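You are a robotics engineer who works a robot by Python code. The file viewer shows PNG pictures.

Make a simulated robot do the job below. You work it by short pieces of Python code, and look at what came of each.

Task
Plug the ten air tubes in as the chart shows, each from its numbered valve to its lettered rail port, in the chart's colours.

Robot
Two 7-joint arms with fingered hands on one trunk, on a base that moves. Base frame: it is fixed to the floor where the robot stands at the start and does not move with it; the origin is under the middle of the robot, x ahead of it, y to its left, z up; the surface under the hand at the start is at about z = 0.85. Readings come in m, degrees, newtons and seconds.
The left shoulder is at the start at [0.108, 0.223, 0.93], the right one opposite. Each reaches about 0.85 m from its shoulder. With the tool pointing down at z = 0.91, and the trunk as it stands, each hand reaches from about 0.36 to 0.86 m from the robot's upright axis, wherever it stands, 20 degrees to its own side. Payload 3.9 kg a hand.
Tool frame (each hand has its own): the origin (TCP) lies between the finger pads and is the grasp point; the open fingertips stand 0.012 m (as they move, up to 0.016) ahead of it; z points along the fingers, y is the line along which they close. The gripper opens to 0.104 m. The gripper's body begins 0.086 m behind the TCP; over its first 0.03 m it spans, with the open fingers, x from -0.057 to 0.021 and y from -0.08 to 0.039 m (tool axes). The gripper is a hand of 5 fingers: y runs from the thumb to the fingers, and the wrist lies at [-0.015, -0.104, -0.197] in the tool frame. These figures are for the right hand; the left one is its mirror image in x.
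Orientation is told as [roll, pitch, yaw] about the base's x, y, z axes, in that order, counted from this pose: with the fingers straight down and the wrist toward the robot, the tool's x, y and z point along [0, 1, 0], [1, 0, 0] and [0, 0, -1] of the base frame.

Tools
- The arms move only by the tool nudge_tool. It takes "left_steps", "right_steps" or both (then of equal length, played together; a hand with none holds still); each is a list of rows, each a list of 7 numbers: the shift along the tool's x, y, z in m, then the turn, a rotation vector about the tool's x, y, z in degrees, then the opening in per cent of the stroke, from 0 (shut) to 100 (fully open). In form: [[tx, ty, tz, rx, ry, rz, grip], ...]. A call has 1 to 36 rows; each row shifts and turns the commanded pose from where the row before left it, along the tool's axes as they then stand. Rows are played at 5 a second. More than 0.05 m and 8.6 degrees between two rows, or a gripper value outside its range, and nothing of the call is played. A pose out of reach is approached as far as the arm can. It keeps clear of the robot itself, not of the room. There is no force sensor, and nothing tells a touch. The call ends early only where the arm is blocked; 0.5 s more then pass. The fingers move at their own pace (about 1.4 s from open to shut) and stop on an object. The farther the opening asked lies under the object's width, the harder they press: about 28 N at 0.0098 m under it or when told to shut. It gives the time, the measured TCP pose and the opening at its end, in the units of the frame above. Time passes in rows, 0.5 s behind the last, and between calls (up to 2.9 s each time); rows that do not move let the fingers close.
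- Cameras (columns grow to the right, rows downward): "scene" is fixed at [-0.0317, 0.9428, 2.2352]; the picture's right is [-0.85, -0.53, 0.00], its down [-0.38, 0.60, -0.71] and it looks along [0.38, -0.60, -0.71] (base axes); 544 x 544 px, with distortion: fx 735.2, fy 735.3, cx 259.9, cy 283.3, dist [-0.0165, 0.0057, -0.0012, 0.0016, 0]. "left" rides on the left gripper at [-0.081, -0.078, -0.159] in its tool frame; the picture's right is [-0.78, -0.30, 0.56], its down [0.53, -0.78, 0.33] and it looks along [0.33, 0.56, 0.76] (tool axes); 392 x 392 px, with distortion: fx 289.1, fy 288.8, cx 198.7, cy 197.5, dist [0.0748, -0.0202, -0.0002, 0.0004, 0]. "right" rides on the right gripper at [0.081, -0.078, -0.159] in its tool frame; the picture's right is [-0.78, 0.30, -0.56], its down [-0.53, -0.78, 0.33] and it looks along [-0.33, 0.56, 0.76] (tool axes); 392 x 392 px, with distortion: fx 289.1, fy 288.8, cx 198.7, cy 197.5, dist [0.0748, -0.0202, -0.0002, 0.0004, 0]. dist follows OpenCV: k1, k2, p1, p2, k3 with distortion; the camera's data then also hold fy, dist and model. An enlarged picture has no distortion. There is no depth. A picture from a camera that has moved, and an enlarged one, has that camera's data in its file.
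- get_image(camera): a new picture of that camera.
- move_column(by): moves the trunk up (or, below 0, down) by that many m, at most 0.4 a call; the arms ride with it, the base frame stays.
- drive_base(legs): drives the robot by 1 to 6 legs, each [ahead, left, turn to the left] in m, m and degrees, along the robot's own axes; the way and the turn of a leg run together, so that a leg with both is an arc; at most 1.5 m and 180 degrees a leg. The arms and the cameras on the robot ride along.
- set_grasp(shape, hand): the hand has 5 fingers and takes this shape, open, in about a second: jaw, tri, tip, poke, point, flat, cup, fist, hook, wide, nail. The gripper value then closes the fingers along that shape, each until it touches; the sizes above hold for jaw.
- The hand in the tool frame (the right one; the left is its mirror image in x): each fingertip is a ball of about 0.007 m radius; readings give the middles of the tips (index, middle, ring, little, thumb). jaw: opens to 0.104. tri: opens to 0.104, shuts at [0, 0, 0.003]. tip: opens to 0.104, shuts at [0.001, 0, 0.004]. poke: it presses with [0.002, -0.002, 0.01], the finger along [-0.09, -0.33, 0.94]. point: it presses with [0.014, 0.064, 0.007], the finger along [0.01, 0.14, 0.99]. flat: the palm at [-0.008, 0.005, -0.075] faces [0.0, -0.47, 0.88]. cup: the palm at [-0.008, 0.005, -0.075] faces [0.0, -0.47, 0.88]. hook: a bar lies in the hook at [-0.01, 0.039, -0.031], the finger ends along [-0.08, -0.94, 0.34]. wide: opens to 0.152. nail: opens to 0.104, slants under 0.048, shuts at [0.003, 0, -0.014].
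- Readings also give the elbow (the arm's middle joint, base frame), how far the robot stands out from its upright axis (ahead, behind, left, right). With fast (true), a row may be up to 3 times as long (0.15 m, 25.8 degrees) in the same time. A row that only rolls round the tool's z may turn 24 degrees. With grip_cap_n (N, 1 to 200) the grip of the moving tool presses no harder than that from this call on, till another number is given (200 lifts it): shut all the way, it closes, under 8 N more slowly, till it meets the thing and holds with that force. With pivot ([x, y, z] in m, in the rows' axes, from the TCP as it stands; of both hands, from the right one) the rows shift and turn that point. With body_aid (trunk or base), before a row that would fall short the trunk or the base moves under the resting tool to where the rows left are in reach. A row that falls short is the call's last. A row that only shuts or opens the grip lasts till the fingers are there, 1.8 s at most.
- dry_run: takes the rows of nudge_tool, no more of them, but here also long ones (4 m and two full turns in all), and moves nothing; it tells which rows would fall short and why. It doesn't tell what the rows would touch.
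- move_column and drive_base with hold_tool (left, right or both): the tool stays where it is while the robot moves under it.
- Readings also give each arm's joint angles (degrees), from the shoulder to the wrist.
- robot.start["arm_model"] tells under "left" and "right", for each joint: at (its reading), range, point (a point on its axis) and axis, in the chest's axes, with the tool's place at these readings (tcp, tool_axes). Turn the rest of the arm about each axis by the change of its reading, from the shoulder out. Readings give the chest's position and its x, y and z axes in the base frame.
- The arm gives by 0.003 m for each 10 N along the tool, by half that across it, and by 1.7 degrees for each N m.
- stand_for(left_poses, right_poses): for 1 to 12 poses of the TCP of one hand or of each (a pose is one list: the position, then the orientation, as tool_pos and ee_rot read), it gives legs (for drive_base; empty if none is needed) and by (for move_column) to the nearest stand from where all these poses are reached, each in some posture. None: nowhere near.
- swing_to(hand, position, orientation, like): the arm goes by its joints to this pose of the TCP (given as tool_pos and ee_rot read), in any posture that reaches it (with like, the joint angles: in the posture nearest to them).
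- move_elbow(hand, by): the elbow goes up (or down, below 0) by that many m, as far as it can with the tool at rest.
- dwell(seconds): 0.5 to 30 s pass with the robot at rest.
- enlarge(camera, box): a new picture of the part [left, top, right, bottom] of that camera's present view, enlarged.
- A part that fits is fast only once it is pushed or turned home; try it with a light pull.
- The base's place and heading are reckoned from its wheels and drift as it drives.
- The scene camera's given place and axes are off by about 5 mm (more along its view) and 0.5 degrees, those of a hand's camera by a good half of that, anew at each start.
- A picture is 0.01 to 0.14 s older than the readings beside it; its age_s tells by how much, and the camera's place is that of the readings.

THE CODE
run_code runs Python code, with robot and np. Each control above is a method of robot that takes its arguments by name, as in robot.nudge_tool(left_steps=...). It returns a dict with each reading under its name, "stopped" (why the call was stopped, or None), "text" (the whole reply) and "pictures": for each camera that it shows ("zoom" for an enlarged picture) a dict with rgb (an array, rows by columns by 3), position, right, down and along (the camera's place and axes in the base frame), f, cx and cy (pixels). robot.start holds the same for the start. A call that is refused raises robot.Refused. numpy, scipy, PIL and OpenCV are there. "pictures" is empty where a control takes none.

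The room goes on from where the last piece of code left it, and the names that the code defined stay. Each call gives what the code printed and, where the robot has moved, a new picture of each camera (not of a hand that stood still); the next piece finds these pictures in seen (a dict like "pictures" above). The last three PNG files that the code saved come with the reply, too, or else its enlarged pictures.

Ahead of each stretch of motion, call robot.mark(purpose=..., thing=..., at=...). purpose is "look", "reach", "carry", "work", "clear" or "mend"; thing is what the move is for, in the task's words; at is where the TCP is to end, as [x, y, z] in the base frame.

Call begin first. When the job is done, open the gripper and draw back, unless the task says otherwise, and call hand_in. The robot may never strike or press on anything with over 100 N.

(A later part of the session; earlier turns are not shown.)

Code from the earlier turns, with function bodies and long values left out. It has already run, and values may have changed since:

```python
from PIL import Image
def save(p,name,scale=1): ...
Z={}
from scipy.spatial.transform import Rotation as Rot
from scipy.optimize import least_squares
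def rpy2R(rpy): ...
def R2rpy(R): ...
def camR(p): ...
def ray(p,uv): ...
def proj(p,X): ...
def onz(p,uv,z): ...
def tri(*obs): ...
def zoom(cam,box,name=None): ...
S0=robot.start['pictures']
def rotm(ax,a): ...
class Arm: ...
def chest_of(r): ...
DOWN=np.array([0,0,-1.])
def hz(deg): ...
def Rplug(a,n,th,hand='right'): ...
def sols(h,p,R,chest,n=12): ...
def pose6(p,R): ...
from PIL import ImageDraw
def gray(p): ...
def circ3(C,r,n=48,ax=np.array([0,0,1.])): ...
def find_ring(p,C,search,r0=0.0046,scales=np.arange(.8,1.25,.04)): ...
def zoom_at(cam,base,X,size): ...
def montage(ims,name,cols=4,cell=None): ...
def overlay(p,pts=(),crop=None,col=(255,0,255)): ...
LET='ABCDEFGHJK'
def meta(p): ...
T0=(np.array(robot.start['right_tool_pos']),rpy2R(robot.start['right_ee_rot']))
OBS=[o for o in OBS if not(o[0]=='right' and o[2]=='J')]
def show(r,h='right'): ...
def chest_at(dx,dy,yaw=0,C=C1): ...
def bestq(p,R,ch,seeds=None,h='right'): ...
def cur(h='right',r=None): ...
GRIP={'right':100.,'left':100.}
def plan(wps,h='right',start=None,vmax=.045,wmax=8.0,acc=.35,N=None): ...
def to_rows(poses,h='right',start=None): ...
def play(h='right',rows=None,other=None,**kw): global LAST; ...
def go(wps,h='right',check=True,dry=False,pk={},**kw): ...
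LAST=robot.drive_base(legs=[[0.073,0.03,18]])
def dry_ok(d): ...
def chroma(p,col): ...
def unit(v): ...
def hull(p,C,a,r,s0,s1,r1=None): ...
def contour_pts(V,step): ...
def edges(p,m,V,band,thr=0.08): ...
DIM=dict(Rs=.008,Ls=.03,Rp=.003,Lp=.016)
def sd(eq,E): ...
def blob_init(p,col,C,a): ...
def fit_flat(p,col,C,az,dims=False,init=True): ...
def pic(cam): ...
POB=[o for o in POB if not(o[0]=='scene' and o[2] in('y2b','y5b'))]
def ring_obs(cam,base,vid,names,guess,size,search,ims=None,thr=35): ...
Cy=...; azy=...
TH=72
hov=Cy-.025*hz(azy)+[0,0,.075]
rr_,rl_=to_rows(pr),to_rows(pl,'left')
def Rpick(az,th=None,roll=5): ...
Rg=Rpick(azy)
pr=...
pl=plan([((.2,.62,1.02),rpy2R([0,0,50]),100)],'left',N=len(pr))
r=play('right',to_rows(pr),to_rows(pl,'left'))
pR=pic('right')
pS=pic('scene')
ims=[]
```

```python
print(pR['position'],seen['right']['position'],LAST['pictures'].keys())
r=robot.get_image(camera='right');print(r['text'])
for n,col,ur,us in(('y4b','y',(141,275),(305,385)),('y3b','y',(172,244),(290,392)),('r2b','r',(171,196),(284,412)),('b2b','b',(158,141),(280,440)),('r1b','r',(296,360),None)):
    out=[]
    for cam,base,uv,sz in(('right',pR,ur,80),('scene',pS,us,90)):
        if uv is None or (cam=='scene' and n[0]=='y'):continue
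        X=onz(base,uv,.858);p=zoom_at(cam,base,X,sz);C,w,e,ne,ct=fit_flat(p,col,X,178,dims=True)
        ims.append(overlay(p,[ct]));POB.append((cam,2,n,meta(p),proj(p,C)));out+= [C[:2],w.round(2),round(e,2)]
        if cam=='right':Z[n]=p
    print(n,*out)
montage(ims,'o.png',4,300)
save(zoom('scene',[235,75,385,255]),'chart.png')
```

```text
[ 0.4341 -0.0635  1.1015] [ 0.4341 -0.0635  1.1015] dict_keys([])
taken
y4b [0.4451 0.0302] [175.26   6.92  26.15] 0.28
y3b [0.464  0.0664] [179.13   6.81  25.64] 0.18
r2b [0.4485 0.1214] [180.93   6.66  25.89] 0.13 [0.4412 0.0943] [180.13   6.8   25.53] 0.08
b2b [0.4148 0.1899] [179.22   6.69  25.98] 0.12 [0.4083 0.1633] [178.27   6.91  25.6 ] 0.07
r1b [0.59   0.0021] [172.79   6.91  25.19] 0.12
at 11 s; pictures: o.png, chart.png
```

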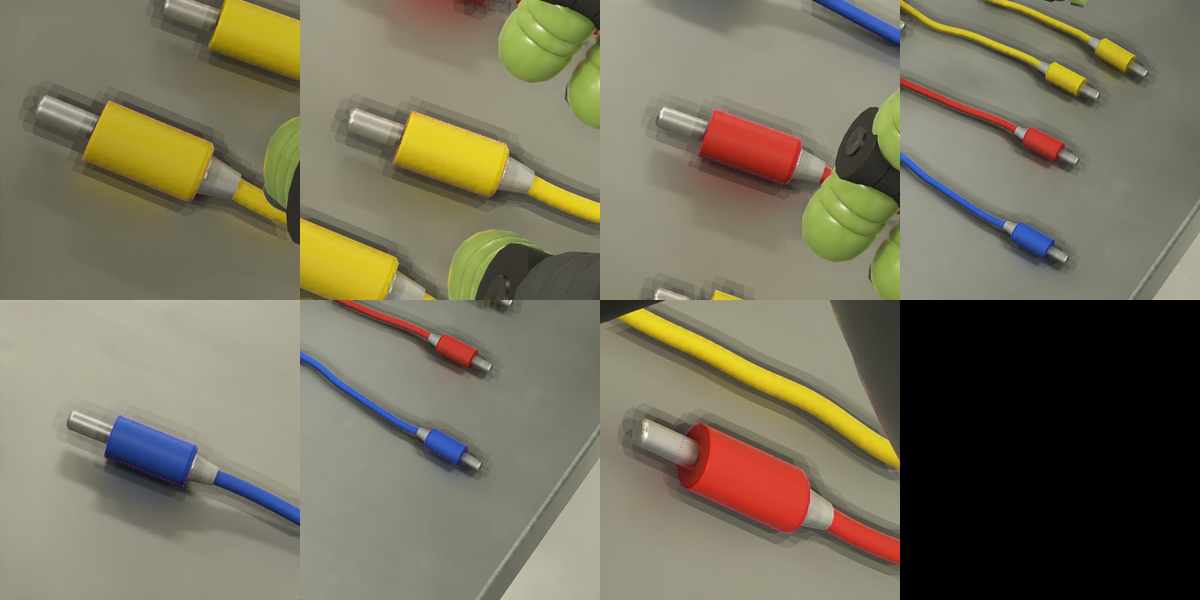

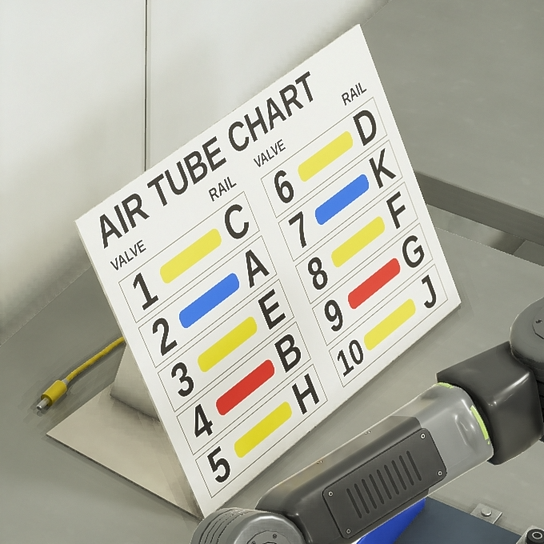

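```python
EPOCH={0:0,1:1,2:1}   # view id -> base stand
CAL=dict(he=np.zeros(6),sc=np.zeros(6),ep={0:np.zeros(3),1:np.zeros(3)},blk=np.array([.6,-.11,-1.5,.038,.155,0,.92,.90]),zp=.858)
def port_w(n,b=None):
    b=CAL['blk'] if b is None else b;ex=hz(b[2]);ey=hz(b[2]-90)
    if n.isdigit(): return np.array([b[0],b[1],b[6]])+ey*b[3]*(int(n)-1)
    return np.array([b[0],b[1],b[7]])-ex*b[4]+ey*(b[5]+b[3]*LET.index(n))
def corr(p,d):
    R=Rot.from_matrix(camR(p)).as_matrix();q=dict(p);q['position']=np.array(p['position'])+R@d[:3];R=R@Rot.from_rotvec(d[3:]).as_matrix();q['right'],q['down'],q['along']=R.T;return q
PV=np.array([.5,-.2,0])
def e2w(X,e): return rotm([0,0,1],e[2])@(X-PV)+PV+[e[0],e[1],0]
def w2e(X,e): return rotm([0,0,1],-e[2])@(X-PV-[e[0],e[1],0])+PV
def BA(verbose=True,sv=(.0004,.0015)):
    eps=[e for e in CAL['ep'] if e!=1];views=sorted({o[1] for o in OBS+POB if o[0]=='right'});pls=sorted({o[2] for o in POB})
    p0={n:onz(o[3],o[4],.858)[:2] for o in POB for n in[o[2]]}
    x0=np.r_[CAL['he'],CAL['sc'],CAL['blk'],CAL['zp'],.0039,np.ravel([CAL['ep'][e] for e in eps]),np.zeros(6*len(views)),np.ravel([p0[n] for n in pls])]
    def un(x):
        i=22;ep={e:x[i+3*k:i+3*k+3] for k,e in enumerate(eps)};ep[1]=np.zeros(3);i+=3*len(eps)
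        vw={v:x[i+6*k:i+6*k+6] for k,v in enumerate(views)};i+=6*len(views);pl={n:x[i+2*k:i+2*k+2] for k,n in enumerate(pls)}
        return x[:6],x[6:12],x[12:20],x[20],x[21],ep,vw,pl
    allo=[(o,True) for o in OBS]+[(o,False) for o in POB]
    pre=[(np.array(o[3]['position']),Rot.from_matrix(camR(o[3])).as_matrix(),np.array([(o[4][0]-o[3]['cx'])/o[3]['f'],(o[4][1]-o[3]['cy'])/o[3]['f']])) for o,_ in allo]
    def f(x):
        he,sc,b,zp,r0,ep,vw,pl=un(x);res=[]
        D={v:(he[:3]+vw[v][:3],Rot.from_rotvec(he[3:]+vw[v][3:]).as_matrix()) for v in views};Ds=(sc[:3],Rot.from_rotvec(sc[3:]).as_matrix())
        for (o,isport),(t,R,xy) in zip(allo,pre):
            X=port_w(o[2],b) if isport else np.r_[pl[o[2]],zp]
            if o[0]=='right':X=w2e(X,ep[EPOCH[o[1]]]);d=D[o[1]]
            else:d=Ds
            c=d[1].T@(R.T@(X-t)-d[0]);res+=list((c[:2]/c[2]-xy)*c[2]/(.00008 if isport else .0002))
        pri=[he/np.r_[[.003]*3,[.005]*3],sc/np.r_[.005,.005,.01,[.009]*3],[(r0-.0039)/.001]]+[ep[e]/[.01,.01,.015] for e in eps]+[vw[v]/np.r_[[sv[0]]*3,[sv[1]]*3] for v in views]
        return np.r_[res,np.concatenate(pri)]
    s=least_squares(f,x0,x_scale=1e-3,loss='soft_l1',f_scale=2.5);he,sc,b,zp,r0,ep,vw,pl=un(s.x);sig=np.sqrt(np.diag(np.linalg.inv(s.jac.T@s.jac)))
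    CAL.update(he=he,sc=sc,blk=b,zp=zp,ep=ep,vw=vw,pl=pl)
    if verbose:
        u=np.r_[[1e3]*3,[57.3]*3];print('he',(he*u).round(2),'+-',(sig[:6]*u).round(2));print('sc',(sc*u).round(2),'+-',(sig[6:12]*u).round(2));print('blk',b,'+-',sig[12:20]);print('zp',round(zp,4),round(sig[20],4),'ep',ep)
        print('rms',np.sqrt((s.fun[:2*len(allo)]**2).mean()).round(2),'max',np.abs(s.fun[:2*len(allo)]).max().round(1));print({v:(vw[v]*u).round(2).tolist() for v in views[-6:]})
BA()
def tipballs(p,r=None,idx=(0,1,4),rad=.007):
    r=r or LAST;t,R=cur('right',r);out=[]
    for i in idx:
        X=t+R@np.array(r['right_fingertips'][i]);out.append(proj(p,circ3(X,rad,90,unit(X-p['position']))))
    return out
p=zoom('right',[150,185,270,305]);save(p,'t.png');overlay(p,tipballs(corr(p,CAL['he']))).resize((784,784),Image.LANCZOS).save('t.png')
```

```text
he [ 0.1   1.35 -0.29 -0.06 -0.13  0.12] +- [1.66 1.71 1.87 0.12 0.13 0.17]
sc [-2.88 -0.64 -1.21 -0.46 -0.59 -0.31] +- [3.67 2.45 4.68 0.06 0.13 0.16]
blk [ 0.5984 -0.1076 -1.0788  0.0381  0.1553 -0.      0.9275  0.9052] +- [0.0011 0.0012 0.1921 0.0001 0.0005 0.0001 0.003  0.0031]
zp 0.8593 0.003 ep {0: array([0.001 , 0.0025, 0.0068]), 1: array([0., 0., 0.])}
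rms 0.38 max 1.4
{0: [-0.05, 0.02, 0.06, -0.01, -0.04, 0.01], 1: [0.04, 0.01, -0.07, 0.01, 0.03, 0.03], 2: [0.01, -0.01, -0.0, -0.01, -0.01, -0.02]}
at 11 s; pictures: t.png
```

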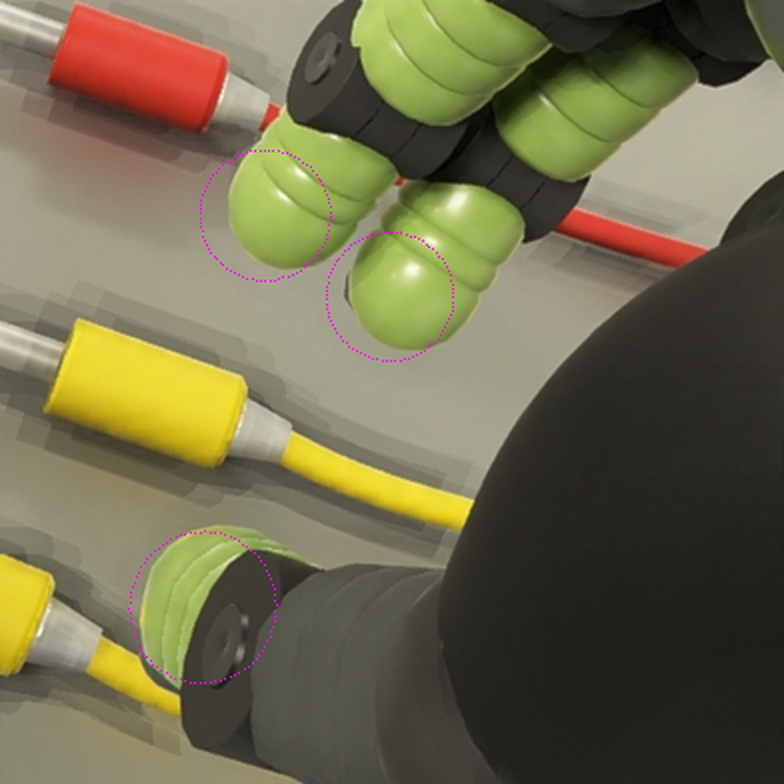

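```python
Z['tipR']=p
t,R=cur();ps=zoom_at('scene',corr(pS,CAL['sc']),t,90);Z['tipS']=ps
q=corr(ps,CAL['sc']);c=proj(q,t);im=overlay(ps,[]).crop((int(c[0])-110,int(c[1])-110,int(c[0])+110,int(c[1])+110)).resize((880,880),Image.LANCZOS);d=ImageDraw.Draw(im)
for b in tipballs(q):
    for u,v in b[::2]: d.point(((u-int(c[0])+110+.5)*4,(v-int(c[1])+110+.5)*4),fill=(255,0,255))
    print((b.mean(0)-[int(c[0]),int(c[1])]+110.5)*4)
im.save('t.png');print([b.mean(0)*2+.5 for b in tipballs(corr(p,CAL['he']))])
```

```text
[395.1018 628.1464]
[249.6279 574.3242]
[582.9065 343.4165]
[array([264.7672, 214.8212]), array([389.5192, 296.1536]), array([202.5832, 606.7112])]
at 11 s; pictures: t.png
```

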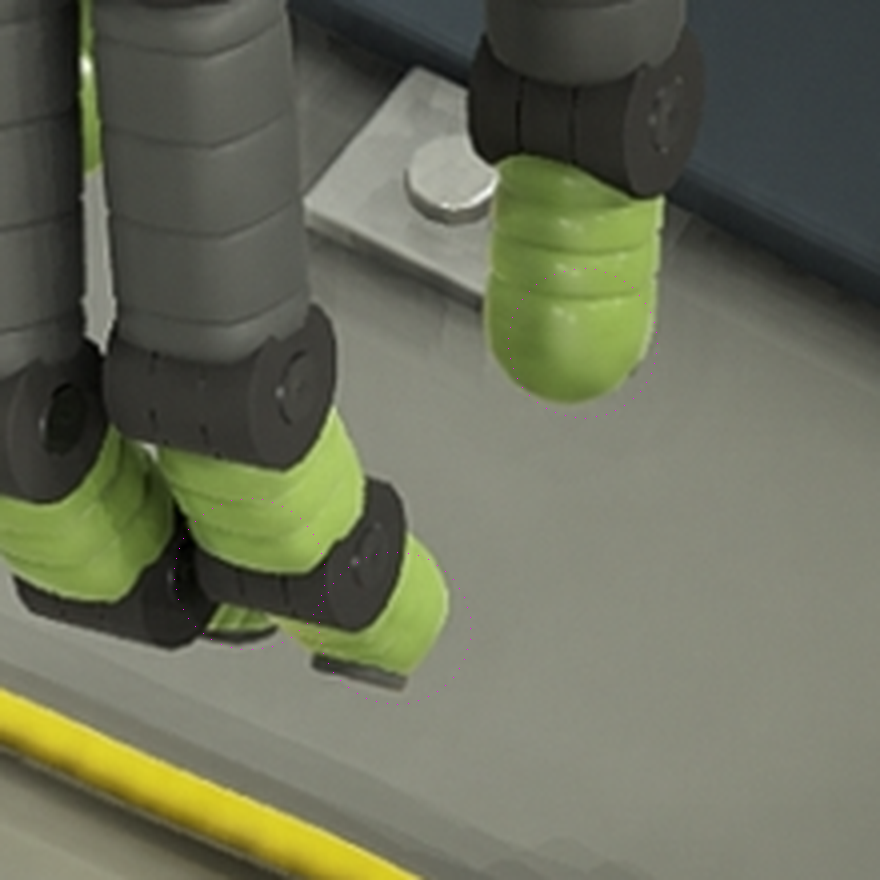

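```python
ft=np.array(LAST['right_fingertips']);off=np.array([int(c[0]),int(c[1])])-110.5
TOB=[('right',2,t+R@ft[0],meta(p),(np.array([289,208])-.5)/2),('right',2,t+R@ft[1],meta(p),(np.array([410,288])-.5)/2),
     ('scene',2,t+R@ft[4],meta(ps),np.array([570,320])/4+off),('scene',2,t+R@ft[0],meta(ps),np.array([378,603])/4+off)]
def BA(verbose=True,sv=(.0004,.0012)):
    eps=[e for e in CAL['ep'] if e!=1];views=sorted({o[1] for o in OBS+POB if o[0]=='right'});pls=sorted({o[2] for o in POB})
    p0={o[2]:onz(o[3],o[4],.858)[:2] for o in POB}
    x0=np.r_[CAL['he'],CAL['sc'],CAL['blk'],CAL['zp'],.0039,np.ravel([CAL['ep'][e] for e in eps]),np.zeros(6*len(views)),np.ravel([p0[n] for n in pls])]
    def un(x):
        i=22;ep={e:x[i+3*k:i+3*k+3] for k,e in enumerate(eps)};ep[1]=np.zeros(3);i+=3*len(eps)
        vw={v:x[i+6*k:i+6*k+6] for k,v in enumerate(views)};i+=6*len(views);pl={n:x[i+2*k:i+2*k+2] for k,n in enumerate(pls)}
        return x[:6],x[6:12],x[12:20],x[20],x[21],ep,vw,pl
    allo=[(o,0) for o in OBS]+[(o,1) for o in POB]+[(o,2) for o in TOB]
    pre=[(np.array(o[3]['position']),Rot.from_matrix(camR(o[3])).as_matrix(),np.array([(o[4][0]-o[3]['cx'])/o[3]['f'],(o[4][1]-o[3]['cy'])/o[3]['f']])) for o,_ in allo]
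    def f(x):
        he,sc,b,zp,r0,ep,vw,pl=un(x);res=[];PW={n:port_w(n,b) for n in list(LET)+[str(i) for i in range(1,11)]}
        D={v:(he[:3]+vw[v][:3],Rot.from_rotvec(he[3:]+vw[v][3:]).as_matrix()) for v in views};Ds=(sc[:3],Rot.from_rotvec(sc[3:]).as_matrix());Dh=(he[:3],Rot.from_rotvec(he[3:]).as_matrix())
        for (o,k),(t,R,xy) in zip(allo,pre):
            if k==2: X=o[2] if o[0]=='right' else e2w(o[2],ep[EPOCH[o[1]]]);d=Dh if o[0]=='right' else Ds
            else:
                X=PW[o[2]] if k==0 else np.r_[pl[o[2]],zp]
                if o[0]=='right':X=w2e(X,ep[EPOCH[o[1]]]);d=D[o[1]]
                else:d=Ds
            c=d[1].T@(R.T@(X-t)-d[0]);res+=list((c[:2]/c[2]-xy)*c[2]/(.00008,.0002,.0008)[k])
        pri=[he/np.r_[[.003]*3,[.005]*3],sc/np.r_[.005,.005,.01,[.009]*3],[(r0-.0039)/.001]]+[ep[e]/[.01,.01,.015] for e in eps]+[vw[v]/np.r_[[sv[0]]*3,[sv[1]]*3] for v in views]
        return np.r_[res,np.concatenate(pri)]
    s=least_squares(f,x0,x_scale=1e-3,loss='soft_l1',f_scale=2.5);he,sc,b,zp,r0,ep,vw,pl=un(s.x);sig=np.sqrt(np.diag(np.linalg.inv(s.jac.T@s.jac)))
    CAL.update(he=he,sc=sc,blk=b,zp=zp,ep=ep,vw=vw,pl=pl)
    if verbose:
        u=np.r_[[1e3]*3,[57.3]*3];print('he',(he*u).round(2),'+-',(sig[:6]*u).round(2));print('sc',(sc*u).round(2),'+-',(sig[6:12]*u).round(2));print('blk',b,'+-',sig[12:20]);print('zp',round(zp,4),round(sig[20],4),'ep',ep)
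        n=2*len(allo);print('rms',np.sqrt((s.fun[:n]**2).mean()).round(2),'max',np.abs(s.fun[:n]).max().round(1),'tips',s.fun[n-2*len(TOB):n].round(1));print({v:(vw[v]*u).round(2).tolist() for v in views[-5:]})
BA()
print(fit_flat(corr(Z['y4b'],CAL['he']),'y',np.r_[CAL['pl']['y4b'],CAL['zp']],175,dims=True)[:3])
```

```text
he [-2.03  2.59  1.02 -0.06 -0.14  0.1 ] +- [0.57 0.64 0.92 0.11 0.12 0.15]
sc [-1.4   1.66 -0.77 -0.46 -0.61 -0.33] +- [3.26 1.63 3.94 0.06 0.12 0.14]
blk [ 0.5974 -0.108  -1.0541  0.0381  0.1554 -0.      0.9245  0.9023] +- [0.0007 0.0009 0.1741 0.0001 0.0004 0.0001 0.001  0.0011]
zp 0.8565 0.0009 ep {0: array([0.0006, 0.0016, 0.0069]), 1: array([0., 0., 0.])}
rms 0.39 max 1.4 tips [-0.6 -0.5 -0.1 -0.3  0.1  0.1  0.5  0.2]
{0: [-0.06, 0.03, 0.08, -0.0, -0.03, 0.01], 1: [0.13, 0.16, -0.28, -0.01, 0.04, 0.01], 2: [0.03, 0.0, 0.2, -0.01, -0.01, -0.02]}
(array([0.4435, 0.0275, 0.8565]), array([175.1608,   6.8761,  25.9841]), 0.2833110033408559)
at 11 s; pictures: none, as the robot has not moved
```

```python
TIPS=np.array([[.0084,.018,.0045],[-.0088,.018,.004],[.0005,-.018,.003]])
def grasp_pose(C,az,th=None,roll=5,back=.0012,zmid=.8566):
    R=Rpick(az,th,roll);W=TIPS@R.T;mid=((W[0]+W[1])/2+W[2])/2
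    p=np.array(C,float)-hz(az)*back-mid;p[2]=zmid-W[:,2].min();return p,R
def status():
    t,R=cur();ft=np.array(LAST['right_fingertips']);print('tips',ft[[0,1,4]].tolist(),'z',(t+ft[[0,1,4]]@R.T)[:,2])
Cy,azy=np.array([.4435,.0275,.8567]),175.2
pg,Rg=grasp_pose(Cy,azy);print(pg)
go([(pg+[0,0,.025],Rg,22,.6),(pg,Rg,22,.25)]);status()
p=zoom('right',[135,190,255,310]);save(p,'t.png',2)
```

```text
[0.4459 0.027  0.8615]
t 12.6 stop None | [0.4468, 0.0268, 0.8639] [17.6, -4.7, 85.4] open 0.0222 q [65.5, 56.8, -91.0, 105.7, 108.9, -40.7, -32.8] elb [0.3942, -0.3643, 1.133] chest [0.0398, 0.0322, 1.2184]
tips [[0.0077, 0.0178, 0.0047], [-0.0086, 0.0182, 0.0052], [0.0011, -0.019, 0.0037]] z [0.8632 0.8579 0.8592]
at 13 s; pictures: scene, right, t.png
```

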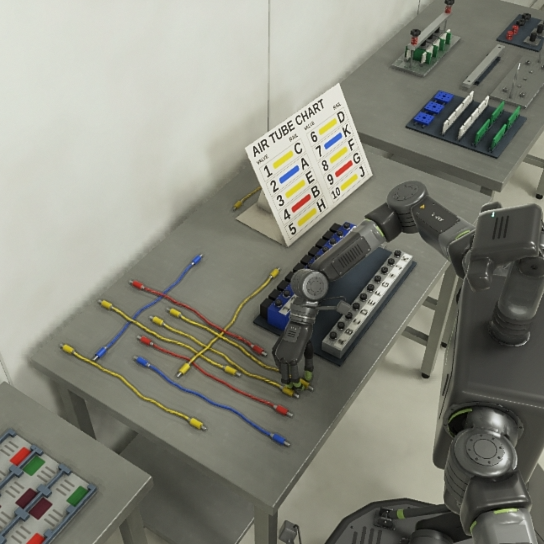

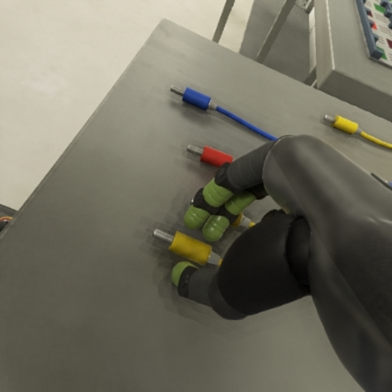

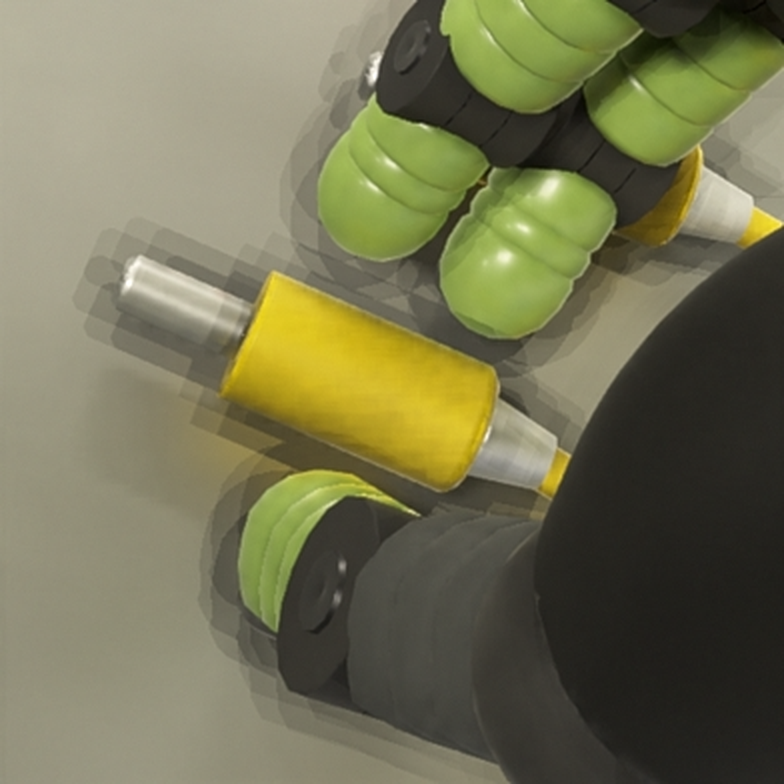

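```python
q=corr(p,CAL['he']);C,w,e,ne,ct=fit_flat(q,'y',Cy,175,dims=True);print(C,w,e)
t,R=cur();print('cam in tool',R.T@(p['position']-t));ft=np.array(LAST['right_fingertips']);a=hz(w[0])
for X in (t+ft[[0,1,4]]@R.T): print('along',round((X-C)@a*1e3,1),'side',round((X-C)@hz(w[0]-90)*1e3,1),'up',round((X-C)[2]*1e3,1))
print(tri((q,proj(q,C)),(corr(Z['y4b'],CAL['he']),[o[4] for o in POB if o[0]=='right' and o[2]=='y4b'][0])))
CAMT=R.T@(p['position']-t);CAMR=R.T@camR(p);print(CAMR.T)
```

```text
[0.4436 0.0277 0.8567] [175.5987   6.6858  25.1738] 0.26392017173620275
cam in tool [ 0.0801 -0.0783 -0.1586]
along 5.4 side 17.3 up 6.5
along -10.0 side 18.0 up 1.2
along -1.0 side -19.4 up 2.5
(array([0.4434, 0.027 , 0.858 ]), [0.0001, 0.0001])
[[-0.7746  0.2975 -0.5582]
 [-0.5368 -0.7759  0.3314]
 [-0.3345  0.5563  0.7607]]
at 13 s; pictures: none, as the robot has not moved
```

```python
def rel(d,n=1,g=None,h='right'):
    R=cur(h)[1];g=GRIP[h] if g is None else g
    return [[float(x) for x in np.r_[R.T@np.array(d)/n,0,0,0,g]] for _ in range(n)]
play('right',rel(hz(175.4)*.001+[0,0,-.0008],1,20)+rel([0,0,0],1,0));status()
p=zoom('right',[135,190,255,310]);save(p,'t.png',2)
```

```text
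t 13.8 stop None | [0.4457, 0.0283, 0.8631] [17.5, -4.9, 85.5] open 0.0081 q [65.3, 56.7, -90.9, 105.9, 108.8, -40.3, -32.9] elb [0.3974, -0.3627, 1.1312] chest [0.0386, 0.0327, 1.2184]
tips [[0.0089, 0.009, 0.0038], [-0.0096, 0.0114, 0.003], [0.001, -0.0131, 0.0034]] z [0.8629 0.8583 0.859 ]
at 14 s; pictures: scene, right, t.png
```

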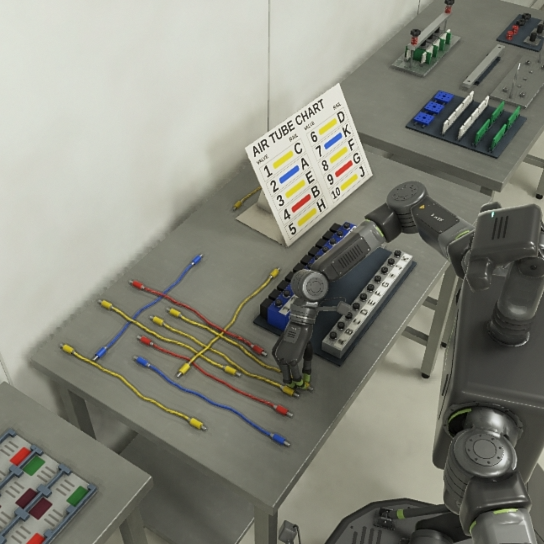

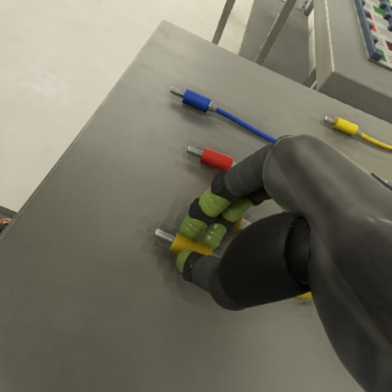

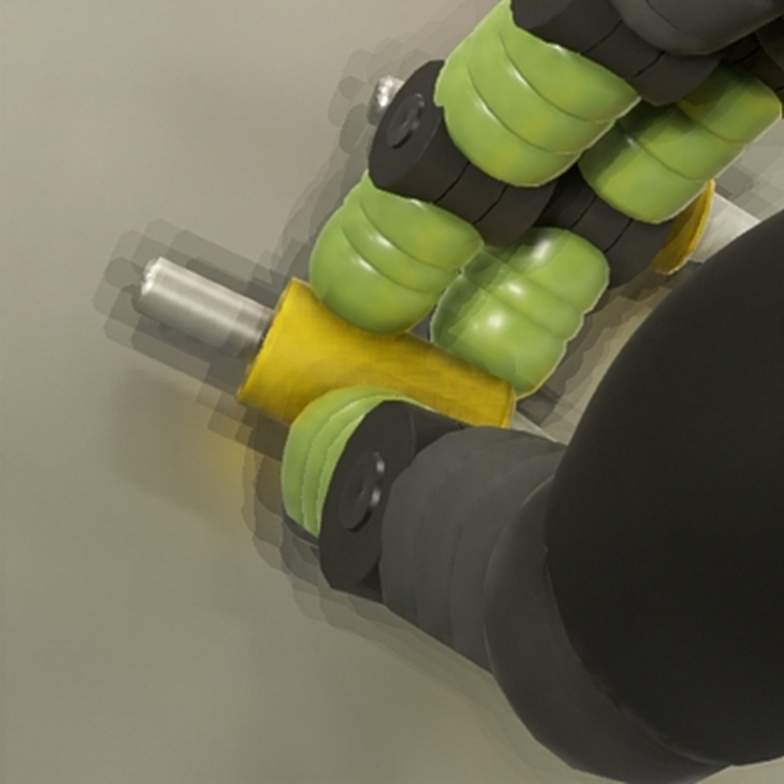

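```python
robot.mark(purpose='carry',thing='yellow air tube to valve 1',at=[0.597,-0.108,0.94])
t,R=cur();go([(t+[0,0,.025],R,0,.4),(t+[0.02,0,.11],R,0)]);status()
p=zoom('right',[135,190,255,310]);save(p,'t.png',2)
save(zoom('scene',[170,270,340,440]),'s.png')
```

```text
t 16.2 stop None | [0.4679, 0.0261, 0.9698] [17.7, -4.7, 85.4] open 0.0 q [76.5, 59.6, -85.6, 109.3, 113.9, -51.8, -25.4] elb [0.399, -0.3673, 1.1732] chest [0.04, 0.0327, 1.219]
tips [[0.0098, 0.0016, 0.0026], [-0.0093, 0.0012, 0.0028], [0.0006, 0.0008, 0.0008]] z [0.9704 0.9644 0.9693]
at 17 s; pictures: scene, right, t.png, s.png
```

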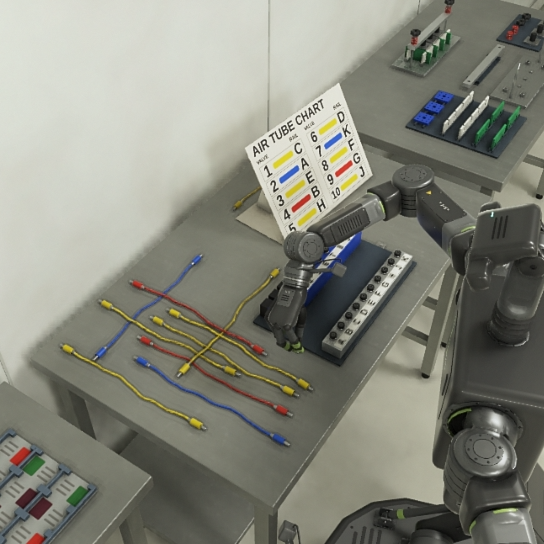

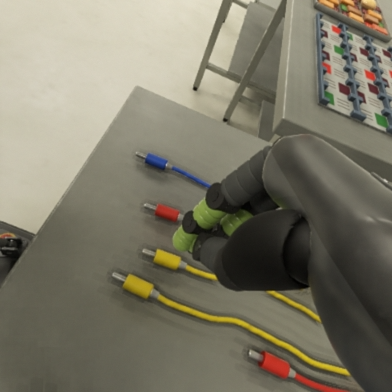

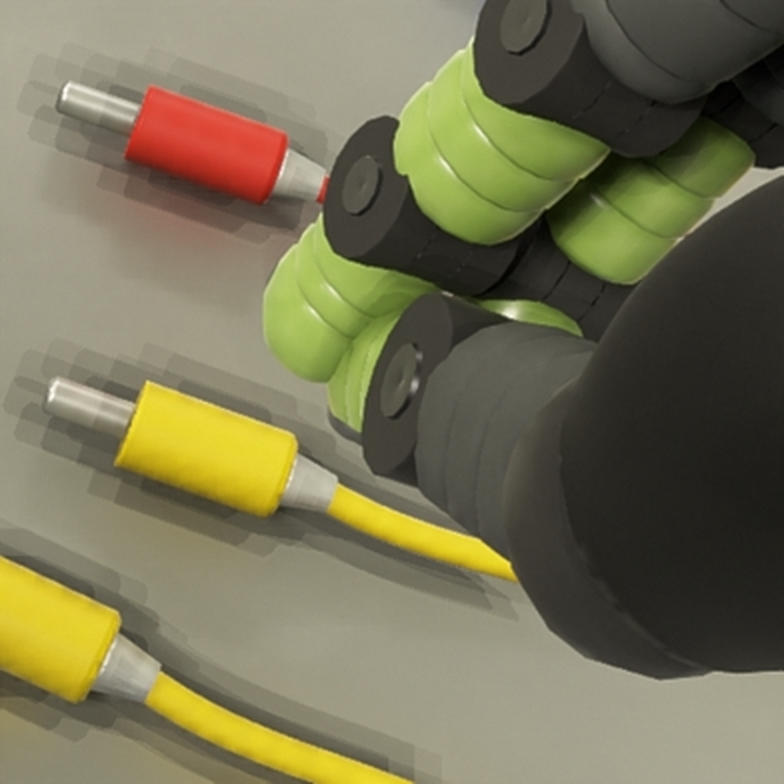

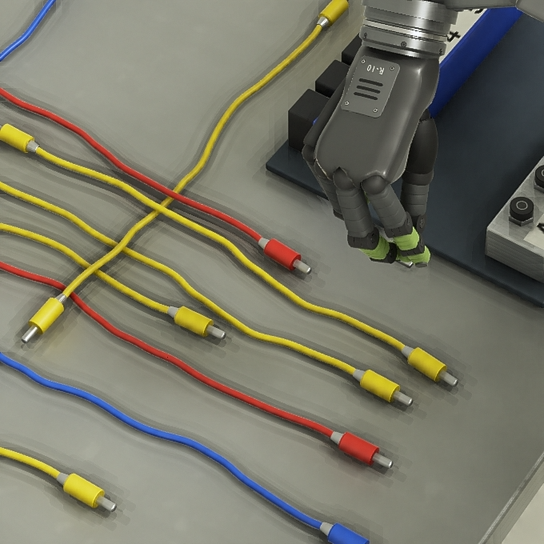

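```python
t0_,R0t=T0;CAMT=R0t.T@(S0['right']['position']-t0_);CAMR=R0t.T@Rot.from_matrix(camR(S0['right'])).as_matrix();print(CAMT,CAMR.T)
def now():
    p=pic('right');R=Rot.from_matrix(camR(p)).as_matrix()@CAMR.T;return p['position']-R@CAMT,R
t,R=now();print(t,R2rpy(R),cur()[0])
ps=zoom_at('scene',corr(pS,CAL['sc']),t,90);c=proj(corr(ps,CAL['sc']),t)
a=overlay(ps,[],(c,80));b=zoom('left',[205,320,271,386]);c2=zoom('left',[140,150,206,216])
pR=pic('right');p=zoom_at('right',pR,Cy,70);q=corr(p,CAL['he']);C,w,e,ne,ct=fit_flat(q,'y',Cy,175,dims=True);print(C,w,e)
montage([a,b['rgb'],c2['rgb'],overlay(p,[ct])],'o.png',2,500)
```

```text
[ 0.0827 -0.0779 -0.1597] [[-0.7763  0.2956 -0.5568]
 [-0.5353 -0.7756  0.3345]
 [-0.333   0.5577  0.7603]]
[0.4679 0.0255 0.97  ] [17.6929 -4.6038 85.4461] [0.4679 0.0261 0.9698]
[0.4425 0.0285 0.8567] [172.5326   6.8192  26.1068] 0.19730543707838244
at 17 s; pictures: o.png
```

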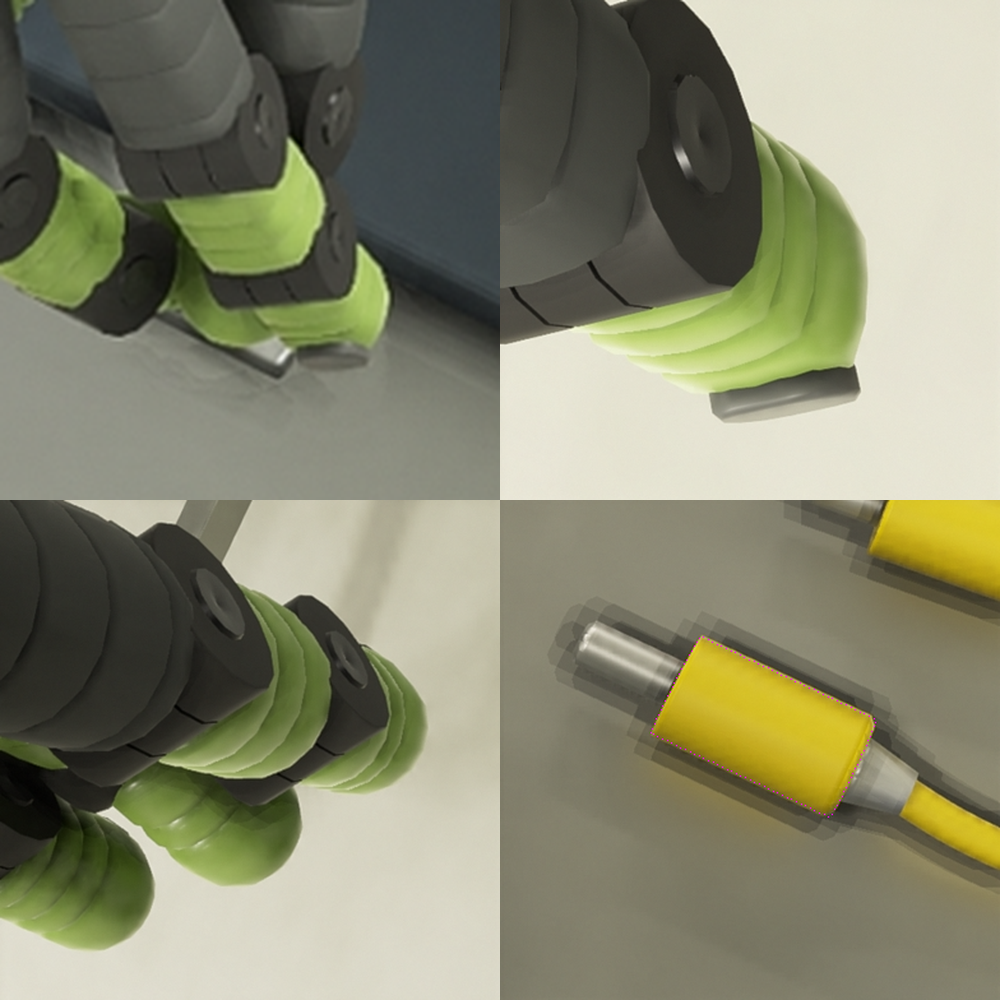

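```python
v1=[o[3] for o in POB if o[0]=='right' and o[1]==1][0];v2=[o[3] for o in POB if o[0]=='right' and o[1]==2][0]
for m_,tp,rp in((S0['right'],[0.4851,-0.147,1.1824],[0,.2,-.1]),(v1,[0.5714,0.0516,1.1821],[0,.1,18]),(v2,[0.4693,0.0276,0.9336],[18.1,-5.2,84.9]),(pR,[0.4679,0.0261,0.9698],[17.7,-4.7,85.4])):
    R=rpy2R(rp);Rc=Rot.from_matrix(camR(m_)).as_matrix();print(R.T@(m_['position']-tp),np.degrees(Rot.from_matrix((R.T@Rc)@CAMR.T).as_rotvec()))
R=rpy2R([0,.1,0]);print(R.T@(S0['left']['position']-[0.5114,0.2399,1.1045]),(R.T@camR(S0['left'])).T)
for k in range(3):print(pic('right')['position'],robot.dry_run(right_steps=[[0,0,0,0,0,0,0]])['text'])
print(LAST['text'])
```

```text
[ 0.0827 -0.0779 -0.1597] [0. 0. 0.]
[ 0.0814 -0.077  -0.1584] [ 0.1681 -0.0648  0.0389]
[ 0.0802 -0.0783 -0.1586] [ 0.1536 -0.1946  0.0443]
[ 0.0827 -0.0782 -0.1601] [ 0.1056 -0.0034 -0.0145]
[-0.0794 -0.0793 -0.158 ] [[-0.7765 -0.2957  0.5563]
 [ 0.5348 -0.7763  0.3338]
 [ 0.3332  0.5566  0.761 ]]
[ 0.4305 -0.0637  1.1405] every row is in reach
right fingertips at the last pose, as now bent (base frame): [[0.457, 0.026, 0.971], [0.478, 0.024, 0.966], [0.51, 0.012, 1.024], [0.523, 0.01, 1.026], [0.467, 0.029, 0.971]]
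[ 0.4305 -0.0637  1.1405] every row is in reach
right fingertips at the last pose, as now bent (base frame): [[0.457, 0.026, 0.971], [0.478, 0.024, 0.966], [0.51, 0.012, 1.024], [0.523, 0.01, 1.026], [0.467, 0.029, 0.971]]
[ 0.4305 -0.0637  1.1405] every row is in reach
right fingertips at the last pose, as now bent (base frame): [[0.457, 0.026, 0.971], [0.478, 0.024, 0.966], [0.51, 0.012, 1.024], [0.523, 0.01, 1.026], [0.467, 0.029, 0.971]]
t: 16.2
left_tool_pos: [0.2004, 0.6179, 1.0207]
left_ee_rot: [0.1, -0.1, 49.9]
left_opening: 0.1036
left_shape: jaw
left_fingertips: [[-0.0067, 0.0574, 0.0028], [0.011, 0.0586, 0.0036], [0.0277, 0.059, 0.0], [0.0424, 0.0568, -0.0192], [0.0001, -0.0589, 0.002]]
left_joint angles: [87.8, 111.0, -87.8, 128.4, 60.3, -66.0, 56.1]
left_elbow: [-0.179, 0.5222, 1.2257]
right_tool_pos: [0.4679, 0.0261, 0.9698]
right_ee_rot: [17.7, -4.7, 85.4]
right_opening: 0.0
right_shape: tri
right_fingertips: [[0.0098, 0.0016, 0.0026], [-0.0093, 0.0012, 0.0028], [-0.0239, -0.0068, -0.0602], [-0.0364, -0.0085, -0.065], [0.0006, 0.0008, 0.0008]]
right_joint angles: [76.5, 59.6, -85.6, 109.3, 113.9, -51.8, -25.4]
right_elbow: [0.399, -0.3673, 1.1732]
right joints allow a turn about the tool's z of: [210.0, -160.0]
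trunk travel left (down, up): [-0.332, 0.059]
robot x, y, heading: [0.065, 0.042, 18.0]
stands out: [0.463, 0.347, 0.597, 0.563]
chest position: [0.04, 0.0327, 1.219]
chest axes: [[0.951, 0.3088, -0.0135], [-0.3088, 0.9511, -0.0007], [0.0126, 0.0049, 0.9999]]
at 17 s; pictures: scene
```

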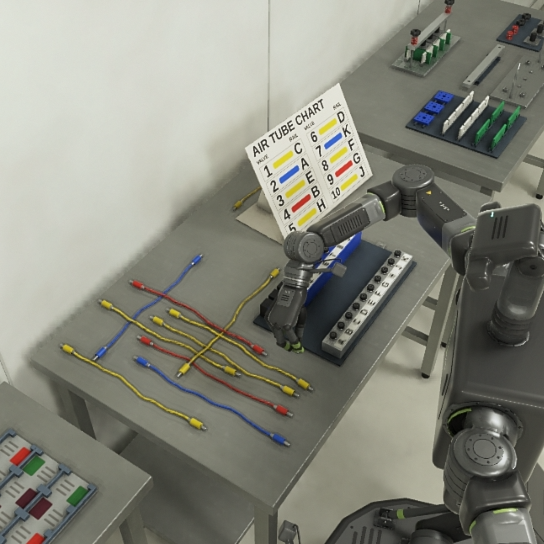

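```python
CAMT=np.array([.081,-.078,-.159]);CAMR=Rot.from_rotvec(np.radians([.09,-.06,.015])).as_matrix()@CAMR
def now():
    p=pic('right');R=Rot.from_matrix(camR(p)).as_matrix()@CAMR.T;return p['position']-R@CAMT,R
_cur=cur
def cur(h='right',r=None): return now() if (h=='right' and r is None) else _cur(h,r)
# redo the fingertip observations with the camera-derived tool pose
R=Rot.from_matrix(camR(v2)).as_matrix()@CAMR.T;t=v2['position']-R@CAMT;ftv=np.array([[0.0084,0.0206,0.0045],[-0.0088,0.0202,0.0039],[0.0005,-0.021,0.003]])
TOB=[(o[0],o[1],t+R@ftv[i],o[3],o[4]) for o,i in zip(TOB,(0,1,2,0))];BA()
robot.mark(purpose='mend',thing='yellow air tube for valve 1',at=[0.444,0.028,0.86])
LAST=robot.set_grasp(shape='nail',hand='right');GRIP['right']=100.;print(LAST['right_fingertips'],LAST['right_opening'])
Cy,w,e,ne,ct=fit_flat(corr(p,CAL['he']),'y',[.4425,.0285,CAL['zp']],173);azy=w[0];print(Cy,azy)
Rg=Rpick(azy,65,0)
go([(Cy+[0.01,0,.04],Rg,24)],pk=dict(N=7));status();print(LAST['right_fingertips'])
p=zoom('right',[135,190,265,320]);t,R=now();ps=zoom_at('scene',corr(pS,CAL['sc']),t,90);c=proj(corr(ps,CAL['sc']),t)
montage([overlay(p,tipballs(corr(p,CAL['he']),idx=(0,4))),overlay(ps,[],(c,100))],'o.png',2,700)
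```

```text
he [-1.56  3.19  1.56 -0.07 -0.14  0.14] +- [0.57 0.63 0.92 0.11 0.12 0.15]
sc [-2.49  1.18  0.43 -0.47 -0.58 -0.3 ] +- [3.29 1.62 3.92 0.06 0.12 0.15]
blk [ 0.5977 -0.1082 -1.0933  0.0381  0.1554 -0.      0.9244  0.9022] +- [0.0007 0.0009 0.1754 0.0001 0.0004 0.0001 0.001  0.0011]
zp 0.8562 0.0009 ep {0: array([0.0011, 0.0023, 0.0068]), 1: array([0., 0., 0.])}
rms 0.38 max 1.4 tips [-0.4  0.1  0.2  0.3 -0.3 -0.1  0.2  0.1]
{0: [-0.05, 0.02, 0.06, -0.01, -0.03, 0.0], 1: [0.08, -0.03, -0.05, 0.02, 0.03, 0.02], 2: [-0.02, -0.02, 0.03, -0.0, -0.01, -0.01]}
[[0.0021, 0.0566, 0.0032], [-0.0091, -0.0055, -0.0454], [-0.0253, -0.0068, -0.0557], [-0.0363, -0.0085, -0.0632], [-0.0003, -0.0521, 0.0037]] 0.0973
[0.4429 0.0284 0.8562] 172.47661249637528
t 21.6 stop None | [0.4529, 0.0264, 0.8959] [25.2, -0.1, 82.5] open 0.0282 q [69.4, 55.0, -89.6, 102.8, 113.6, -49.2, -25.5] elb [0.4072, -0.3524, 1.1464] chest [0.0401, 0.0328, 1.2191]
tips [[0.0019, 0.0205, -0.0133], [-0.0091, -0.0048, -0.0474], [0.0018, -0.0229, -0.0151]] z [0.9077 0.9339 0.9093]
[[0.0019, 0.0205, -0.0133], [-0.0091, -0.0048, -0.0474], [-0.0242, -0.0082, -0.0542], [-0.0362, -0.0085, -0.0612], [0.0018, -0.0229, -0.0151]]
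at 22 s; pictures: scene, right, o.png
```

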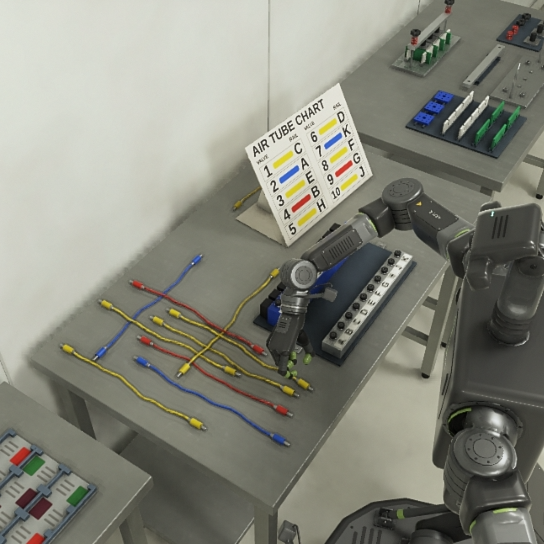

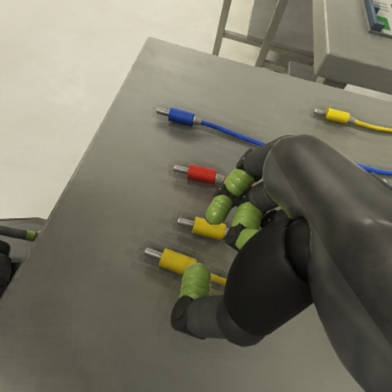

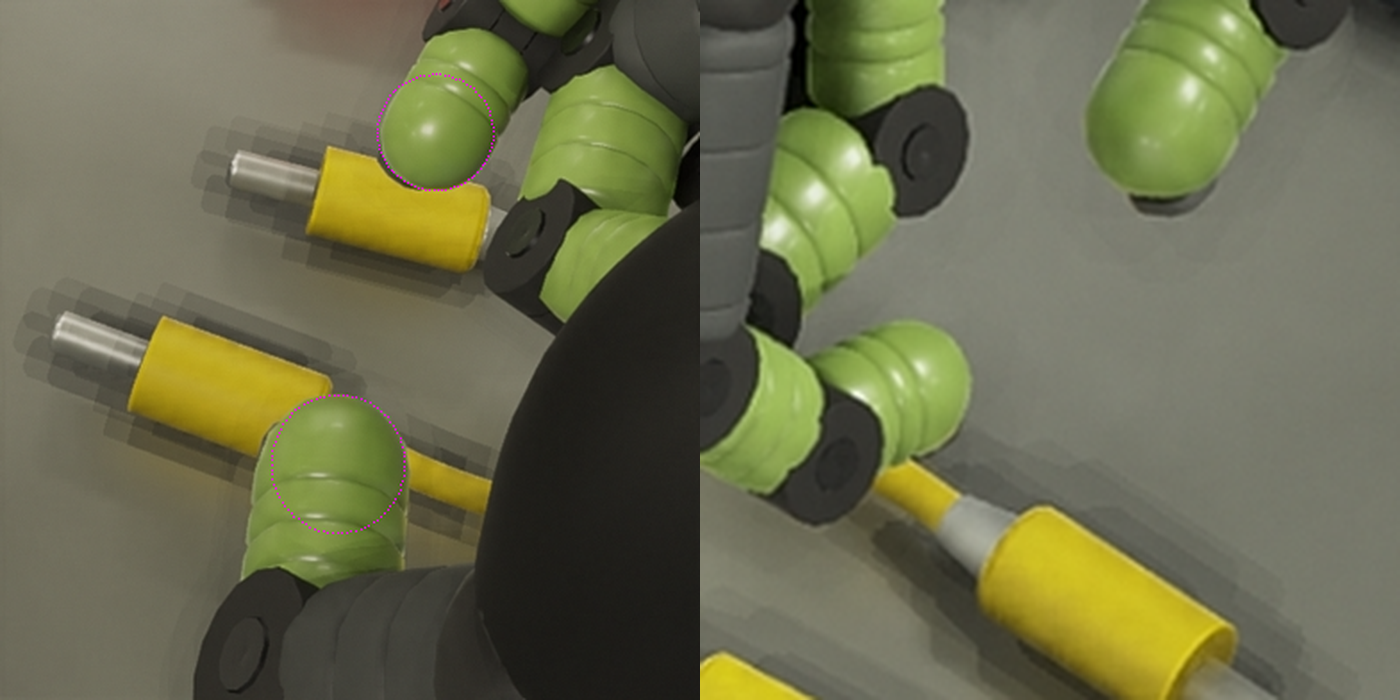

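```python
LAST=robot.set_grasp(shape='tip',hand='right');GRIP['right']=100.;print(LAST['right_fingertips'],LAST['right_opening'])
TH=58
Rg=Rpick(azy,TH,0)
go([(Cy+[0.002,0,.028],Rg,21)],pk=dict(N=7));status();print(LAST['right_fingertips'])
p=zoom('right',[135,190,265,320]);t,R=now();print(t,R2rpy(R));ps=zoom_at('scene',corr(pS,CAL['sc']),t,90);c=proj(corr(ps,CAL['sc']),t)
montage([overlay(p,tipballs(corr(p,CAL['he']),idx=(0,4))),overlay(ps,[],(c,100))],'o.png',2,700)
```

```text
[[-0.0005, 0.0554, 0.003], [-0.0091, -0.0048, -0.0474], [-0.0242, -0.0082, -0.0542], [-0.0359, -0.0092, -0.0618], [0.0011, -0.0564, 0.0017]] 0.0943
t 24.7 stop None | [0.4456, 0.0299, 0.8852] [31.8, 0.2, 82.4] open 0.0261 q [66.2, 53.0, -88.2, 98.0, 119.8, -52.2, -29.0] elb [0.4098, -0.3456, 1.1314] chest [0.0401, 0.0328, 1.2191]
tips [[0.0008, 0.0172, 0.0032], [-0.0091, -0.0048, -0.0474], [0.0004, -0.0204, 0.003]] z [0.8824 0.9203 0.8825]
[[0.0008, 0.0172, 0.0032], [-0.0091, -0.0048, -0.0474], [-0.0254, -0.0072, -0.0547], [-0.0363, -0.008, -0.0618], [0.0004, -0.0204, 0.003]]
[0.4459 0.0303 0.8848] [31.7919  0.1508 82.3815]
at 25 s; pictures: scene, right, o.png
```

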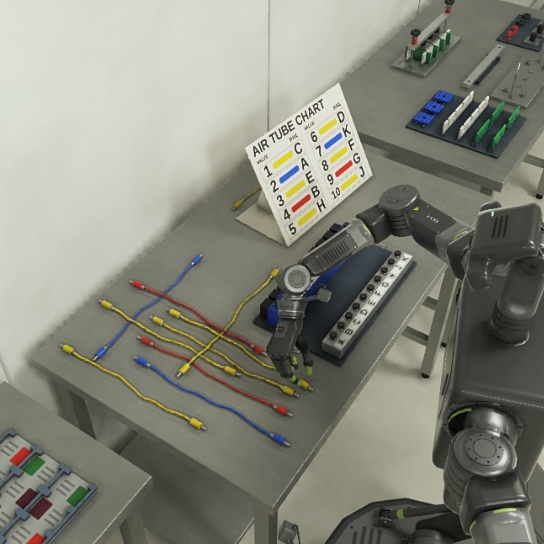

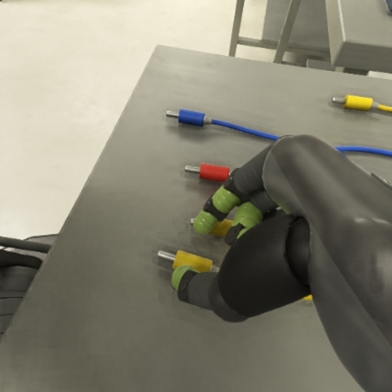

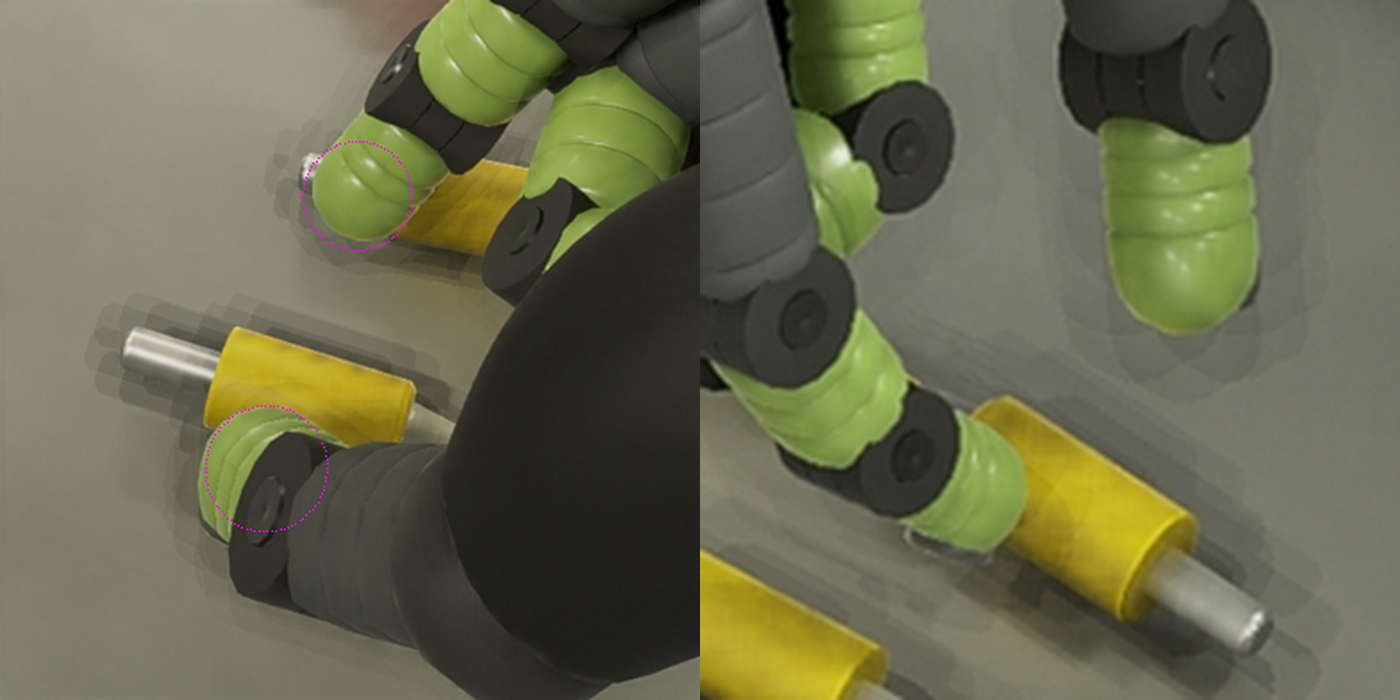

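```python
TIPC=np.array([.0006,-.0014,.0031])
def grasp_pose(C,az,th=None,roll=0,back=.002,zt=.8570):
    R=Rpick(az,th,roll);p=np.array(C,float)-hz(az)*back;p[2]=zt;return p-R@TIPC,R
def status(C=None,az=None):
    t,R=now();ft=np.array(LAST['right_fingertips'])[[0,4]];W=t+ft@R.T;print('tcp',t,R2rpy(R).round(2),'tips',ft.tolist(),'z',W[:,2])
    if C is not None: print('along/side/up',[[round(float((X-C)@d*1e3),1) for d in(hz(az),hz(az-90),-DOWN)] for X in W])
pg,Rg=grasp_pose(Cy,azy);print(pg)
go([(pg+[0,0,.012],Rg,17,.3),(pg,Rg,17,.15)]);status(Cy,azy)
def both(name='o.png',size=130,c=(200,255),ss=90,sz=600):
    p=zoom('right',[c[0]-size//2,c[1]-size//2,c[0]+size//2,c[1]+size//2]);t,R=now();t=e2w(t,CAL['ep'][EP]);ps=zoom_at('scene',corr(S0['scene'],CAL['sc']),t,90);cc=proj(corr(ps,CAL['sc']),t)
    montage([overlay(p),overlay(ps,[],(cc,ss))],name,2,sz);return p,ps
EP=1
p,ps=both()
```

```text
[0.4472 0.0293 0.8593]
t 25.9 stop None | [0.447, 0.031, 0.8624] [32.1, -0.3, 82.4] open 0.0181 q [64.9, 51.7, -89.9, 95.0, 121.5, -50.7, -32.9] elb [0.4085, -0.3399, 1.121] chest [0.0396, 0.0345, 1.2177]
tcp [0.4484 0.0297 0.8614] [32.08 -0.16 82.41] tips [[0.0005, 0.0146, 0.004], [0.0009, -0.0151, 0.0029]] z [0.8583 0.8594]
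along/side/up [[-2.8, 16.6, 2.1], [-3.0, -13.1, 3.2]]
at 26 s; pictures: scene, right, o.png
```

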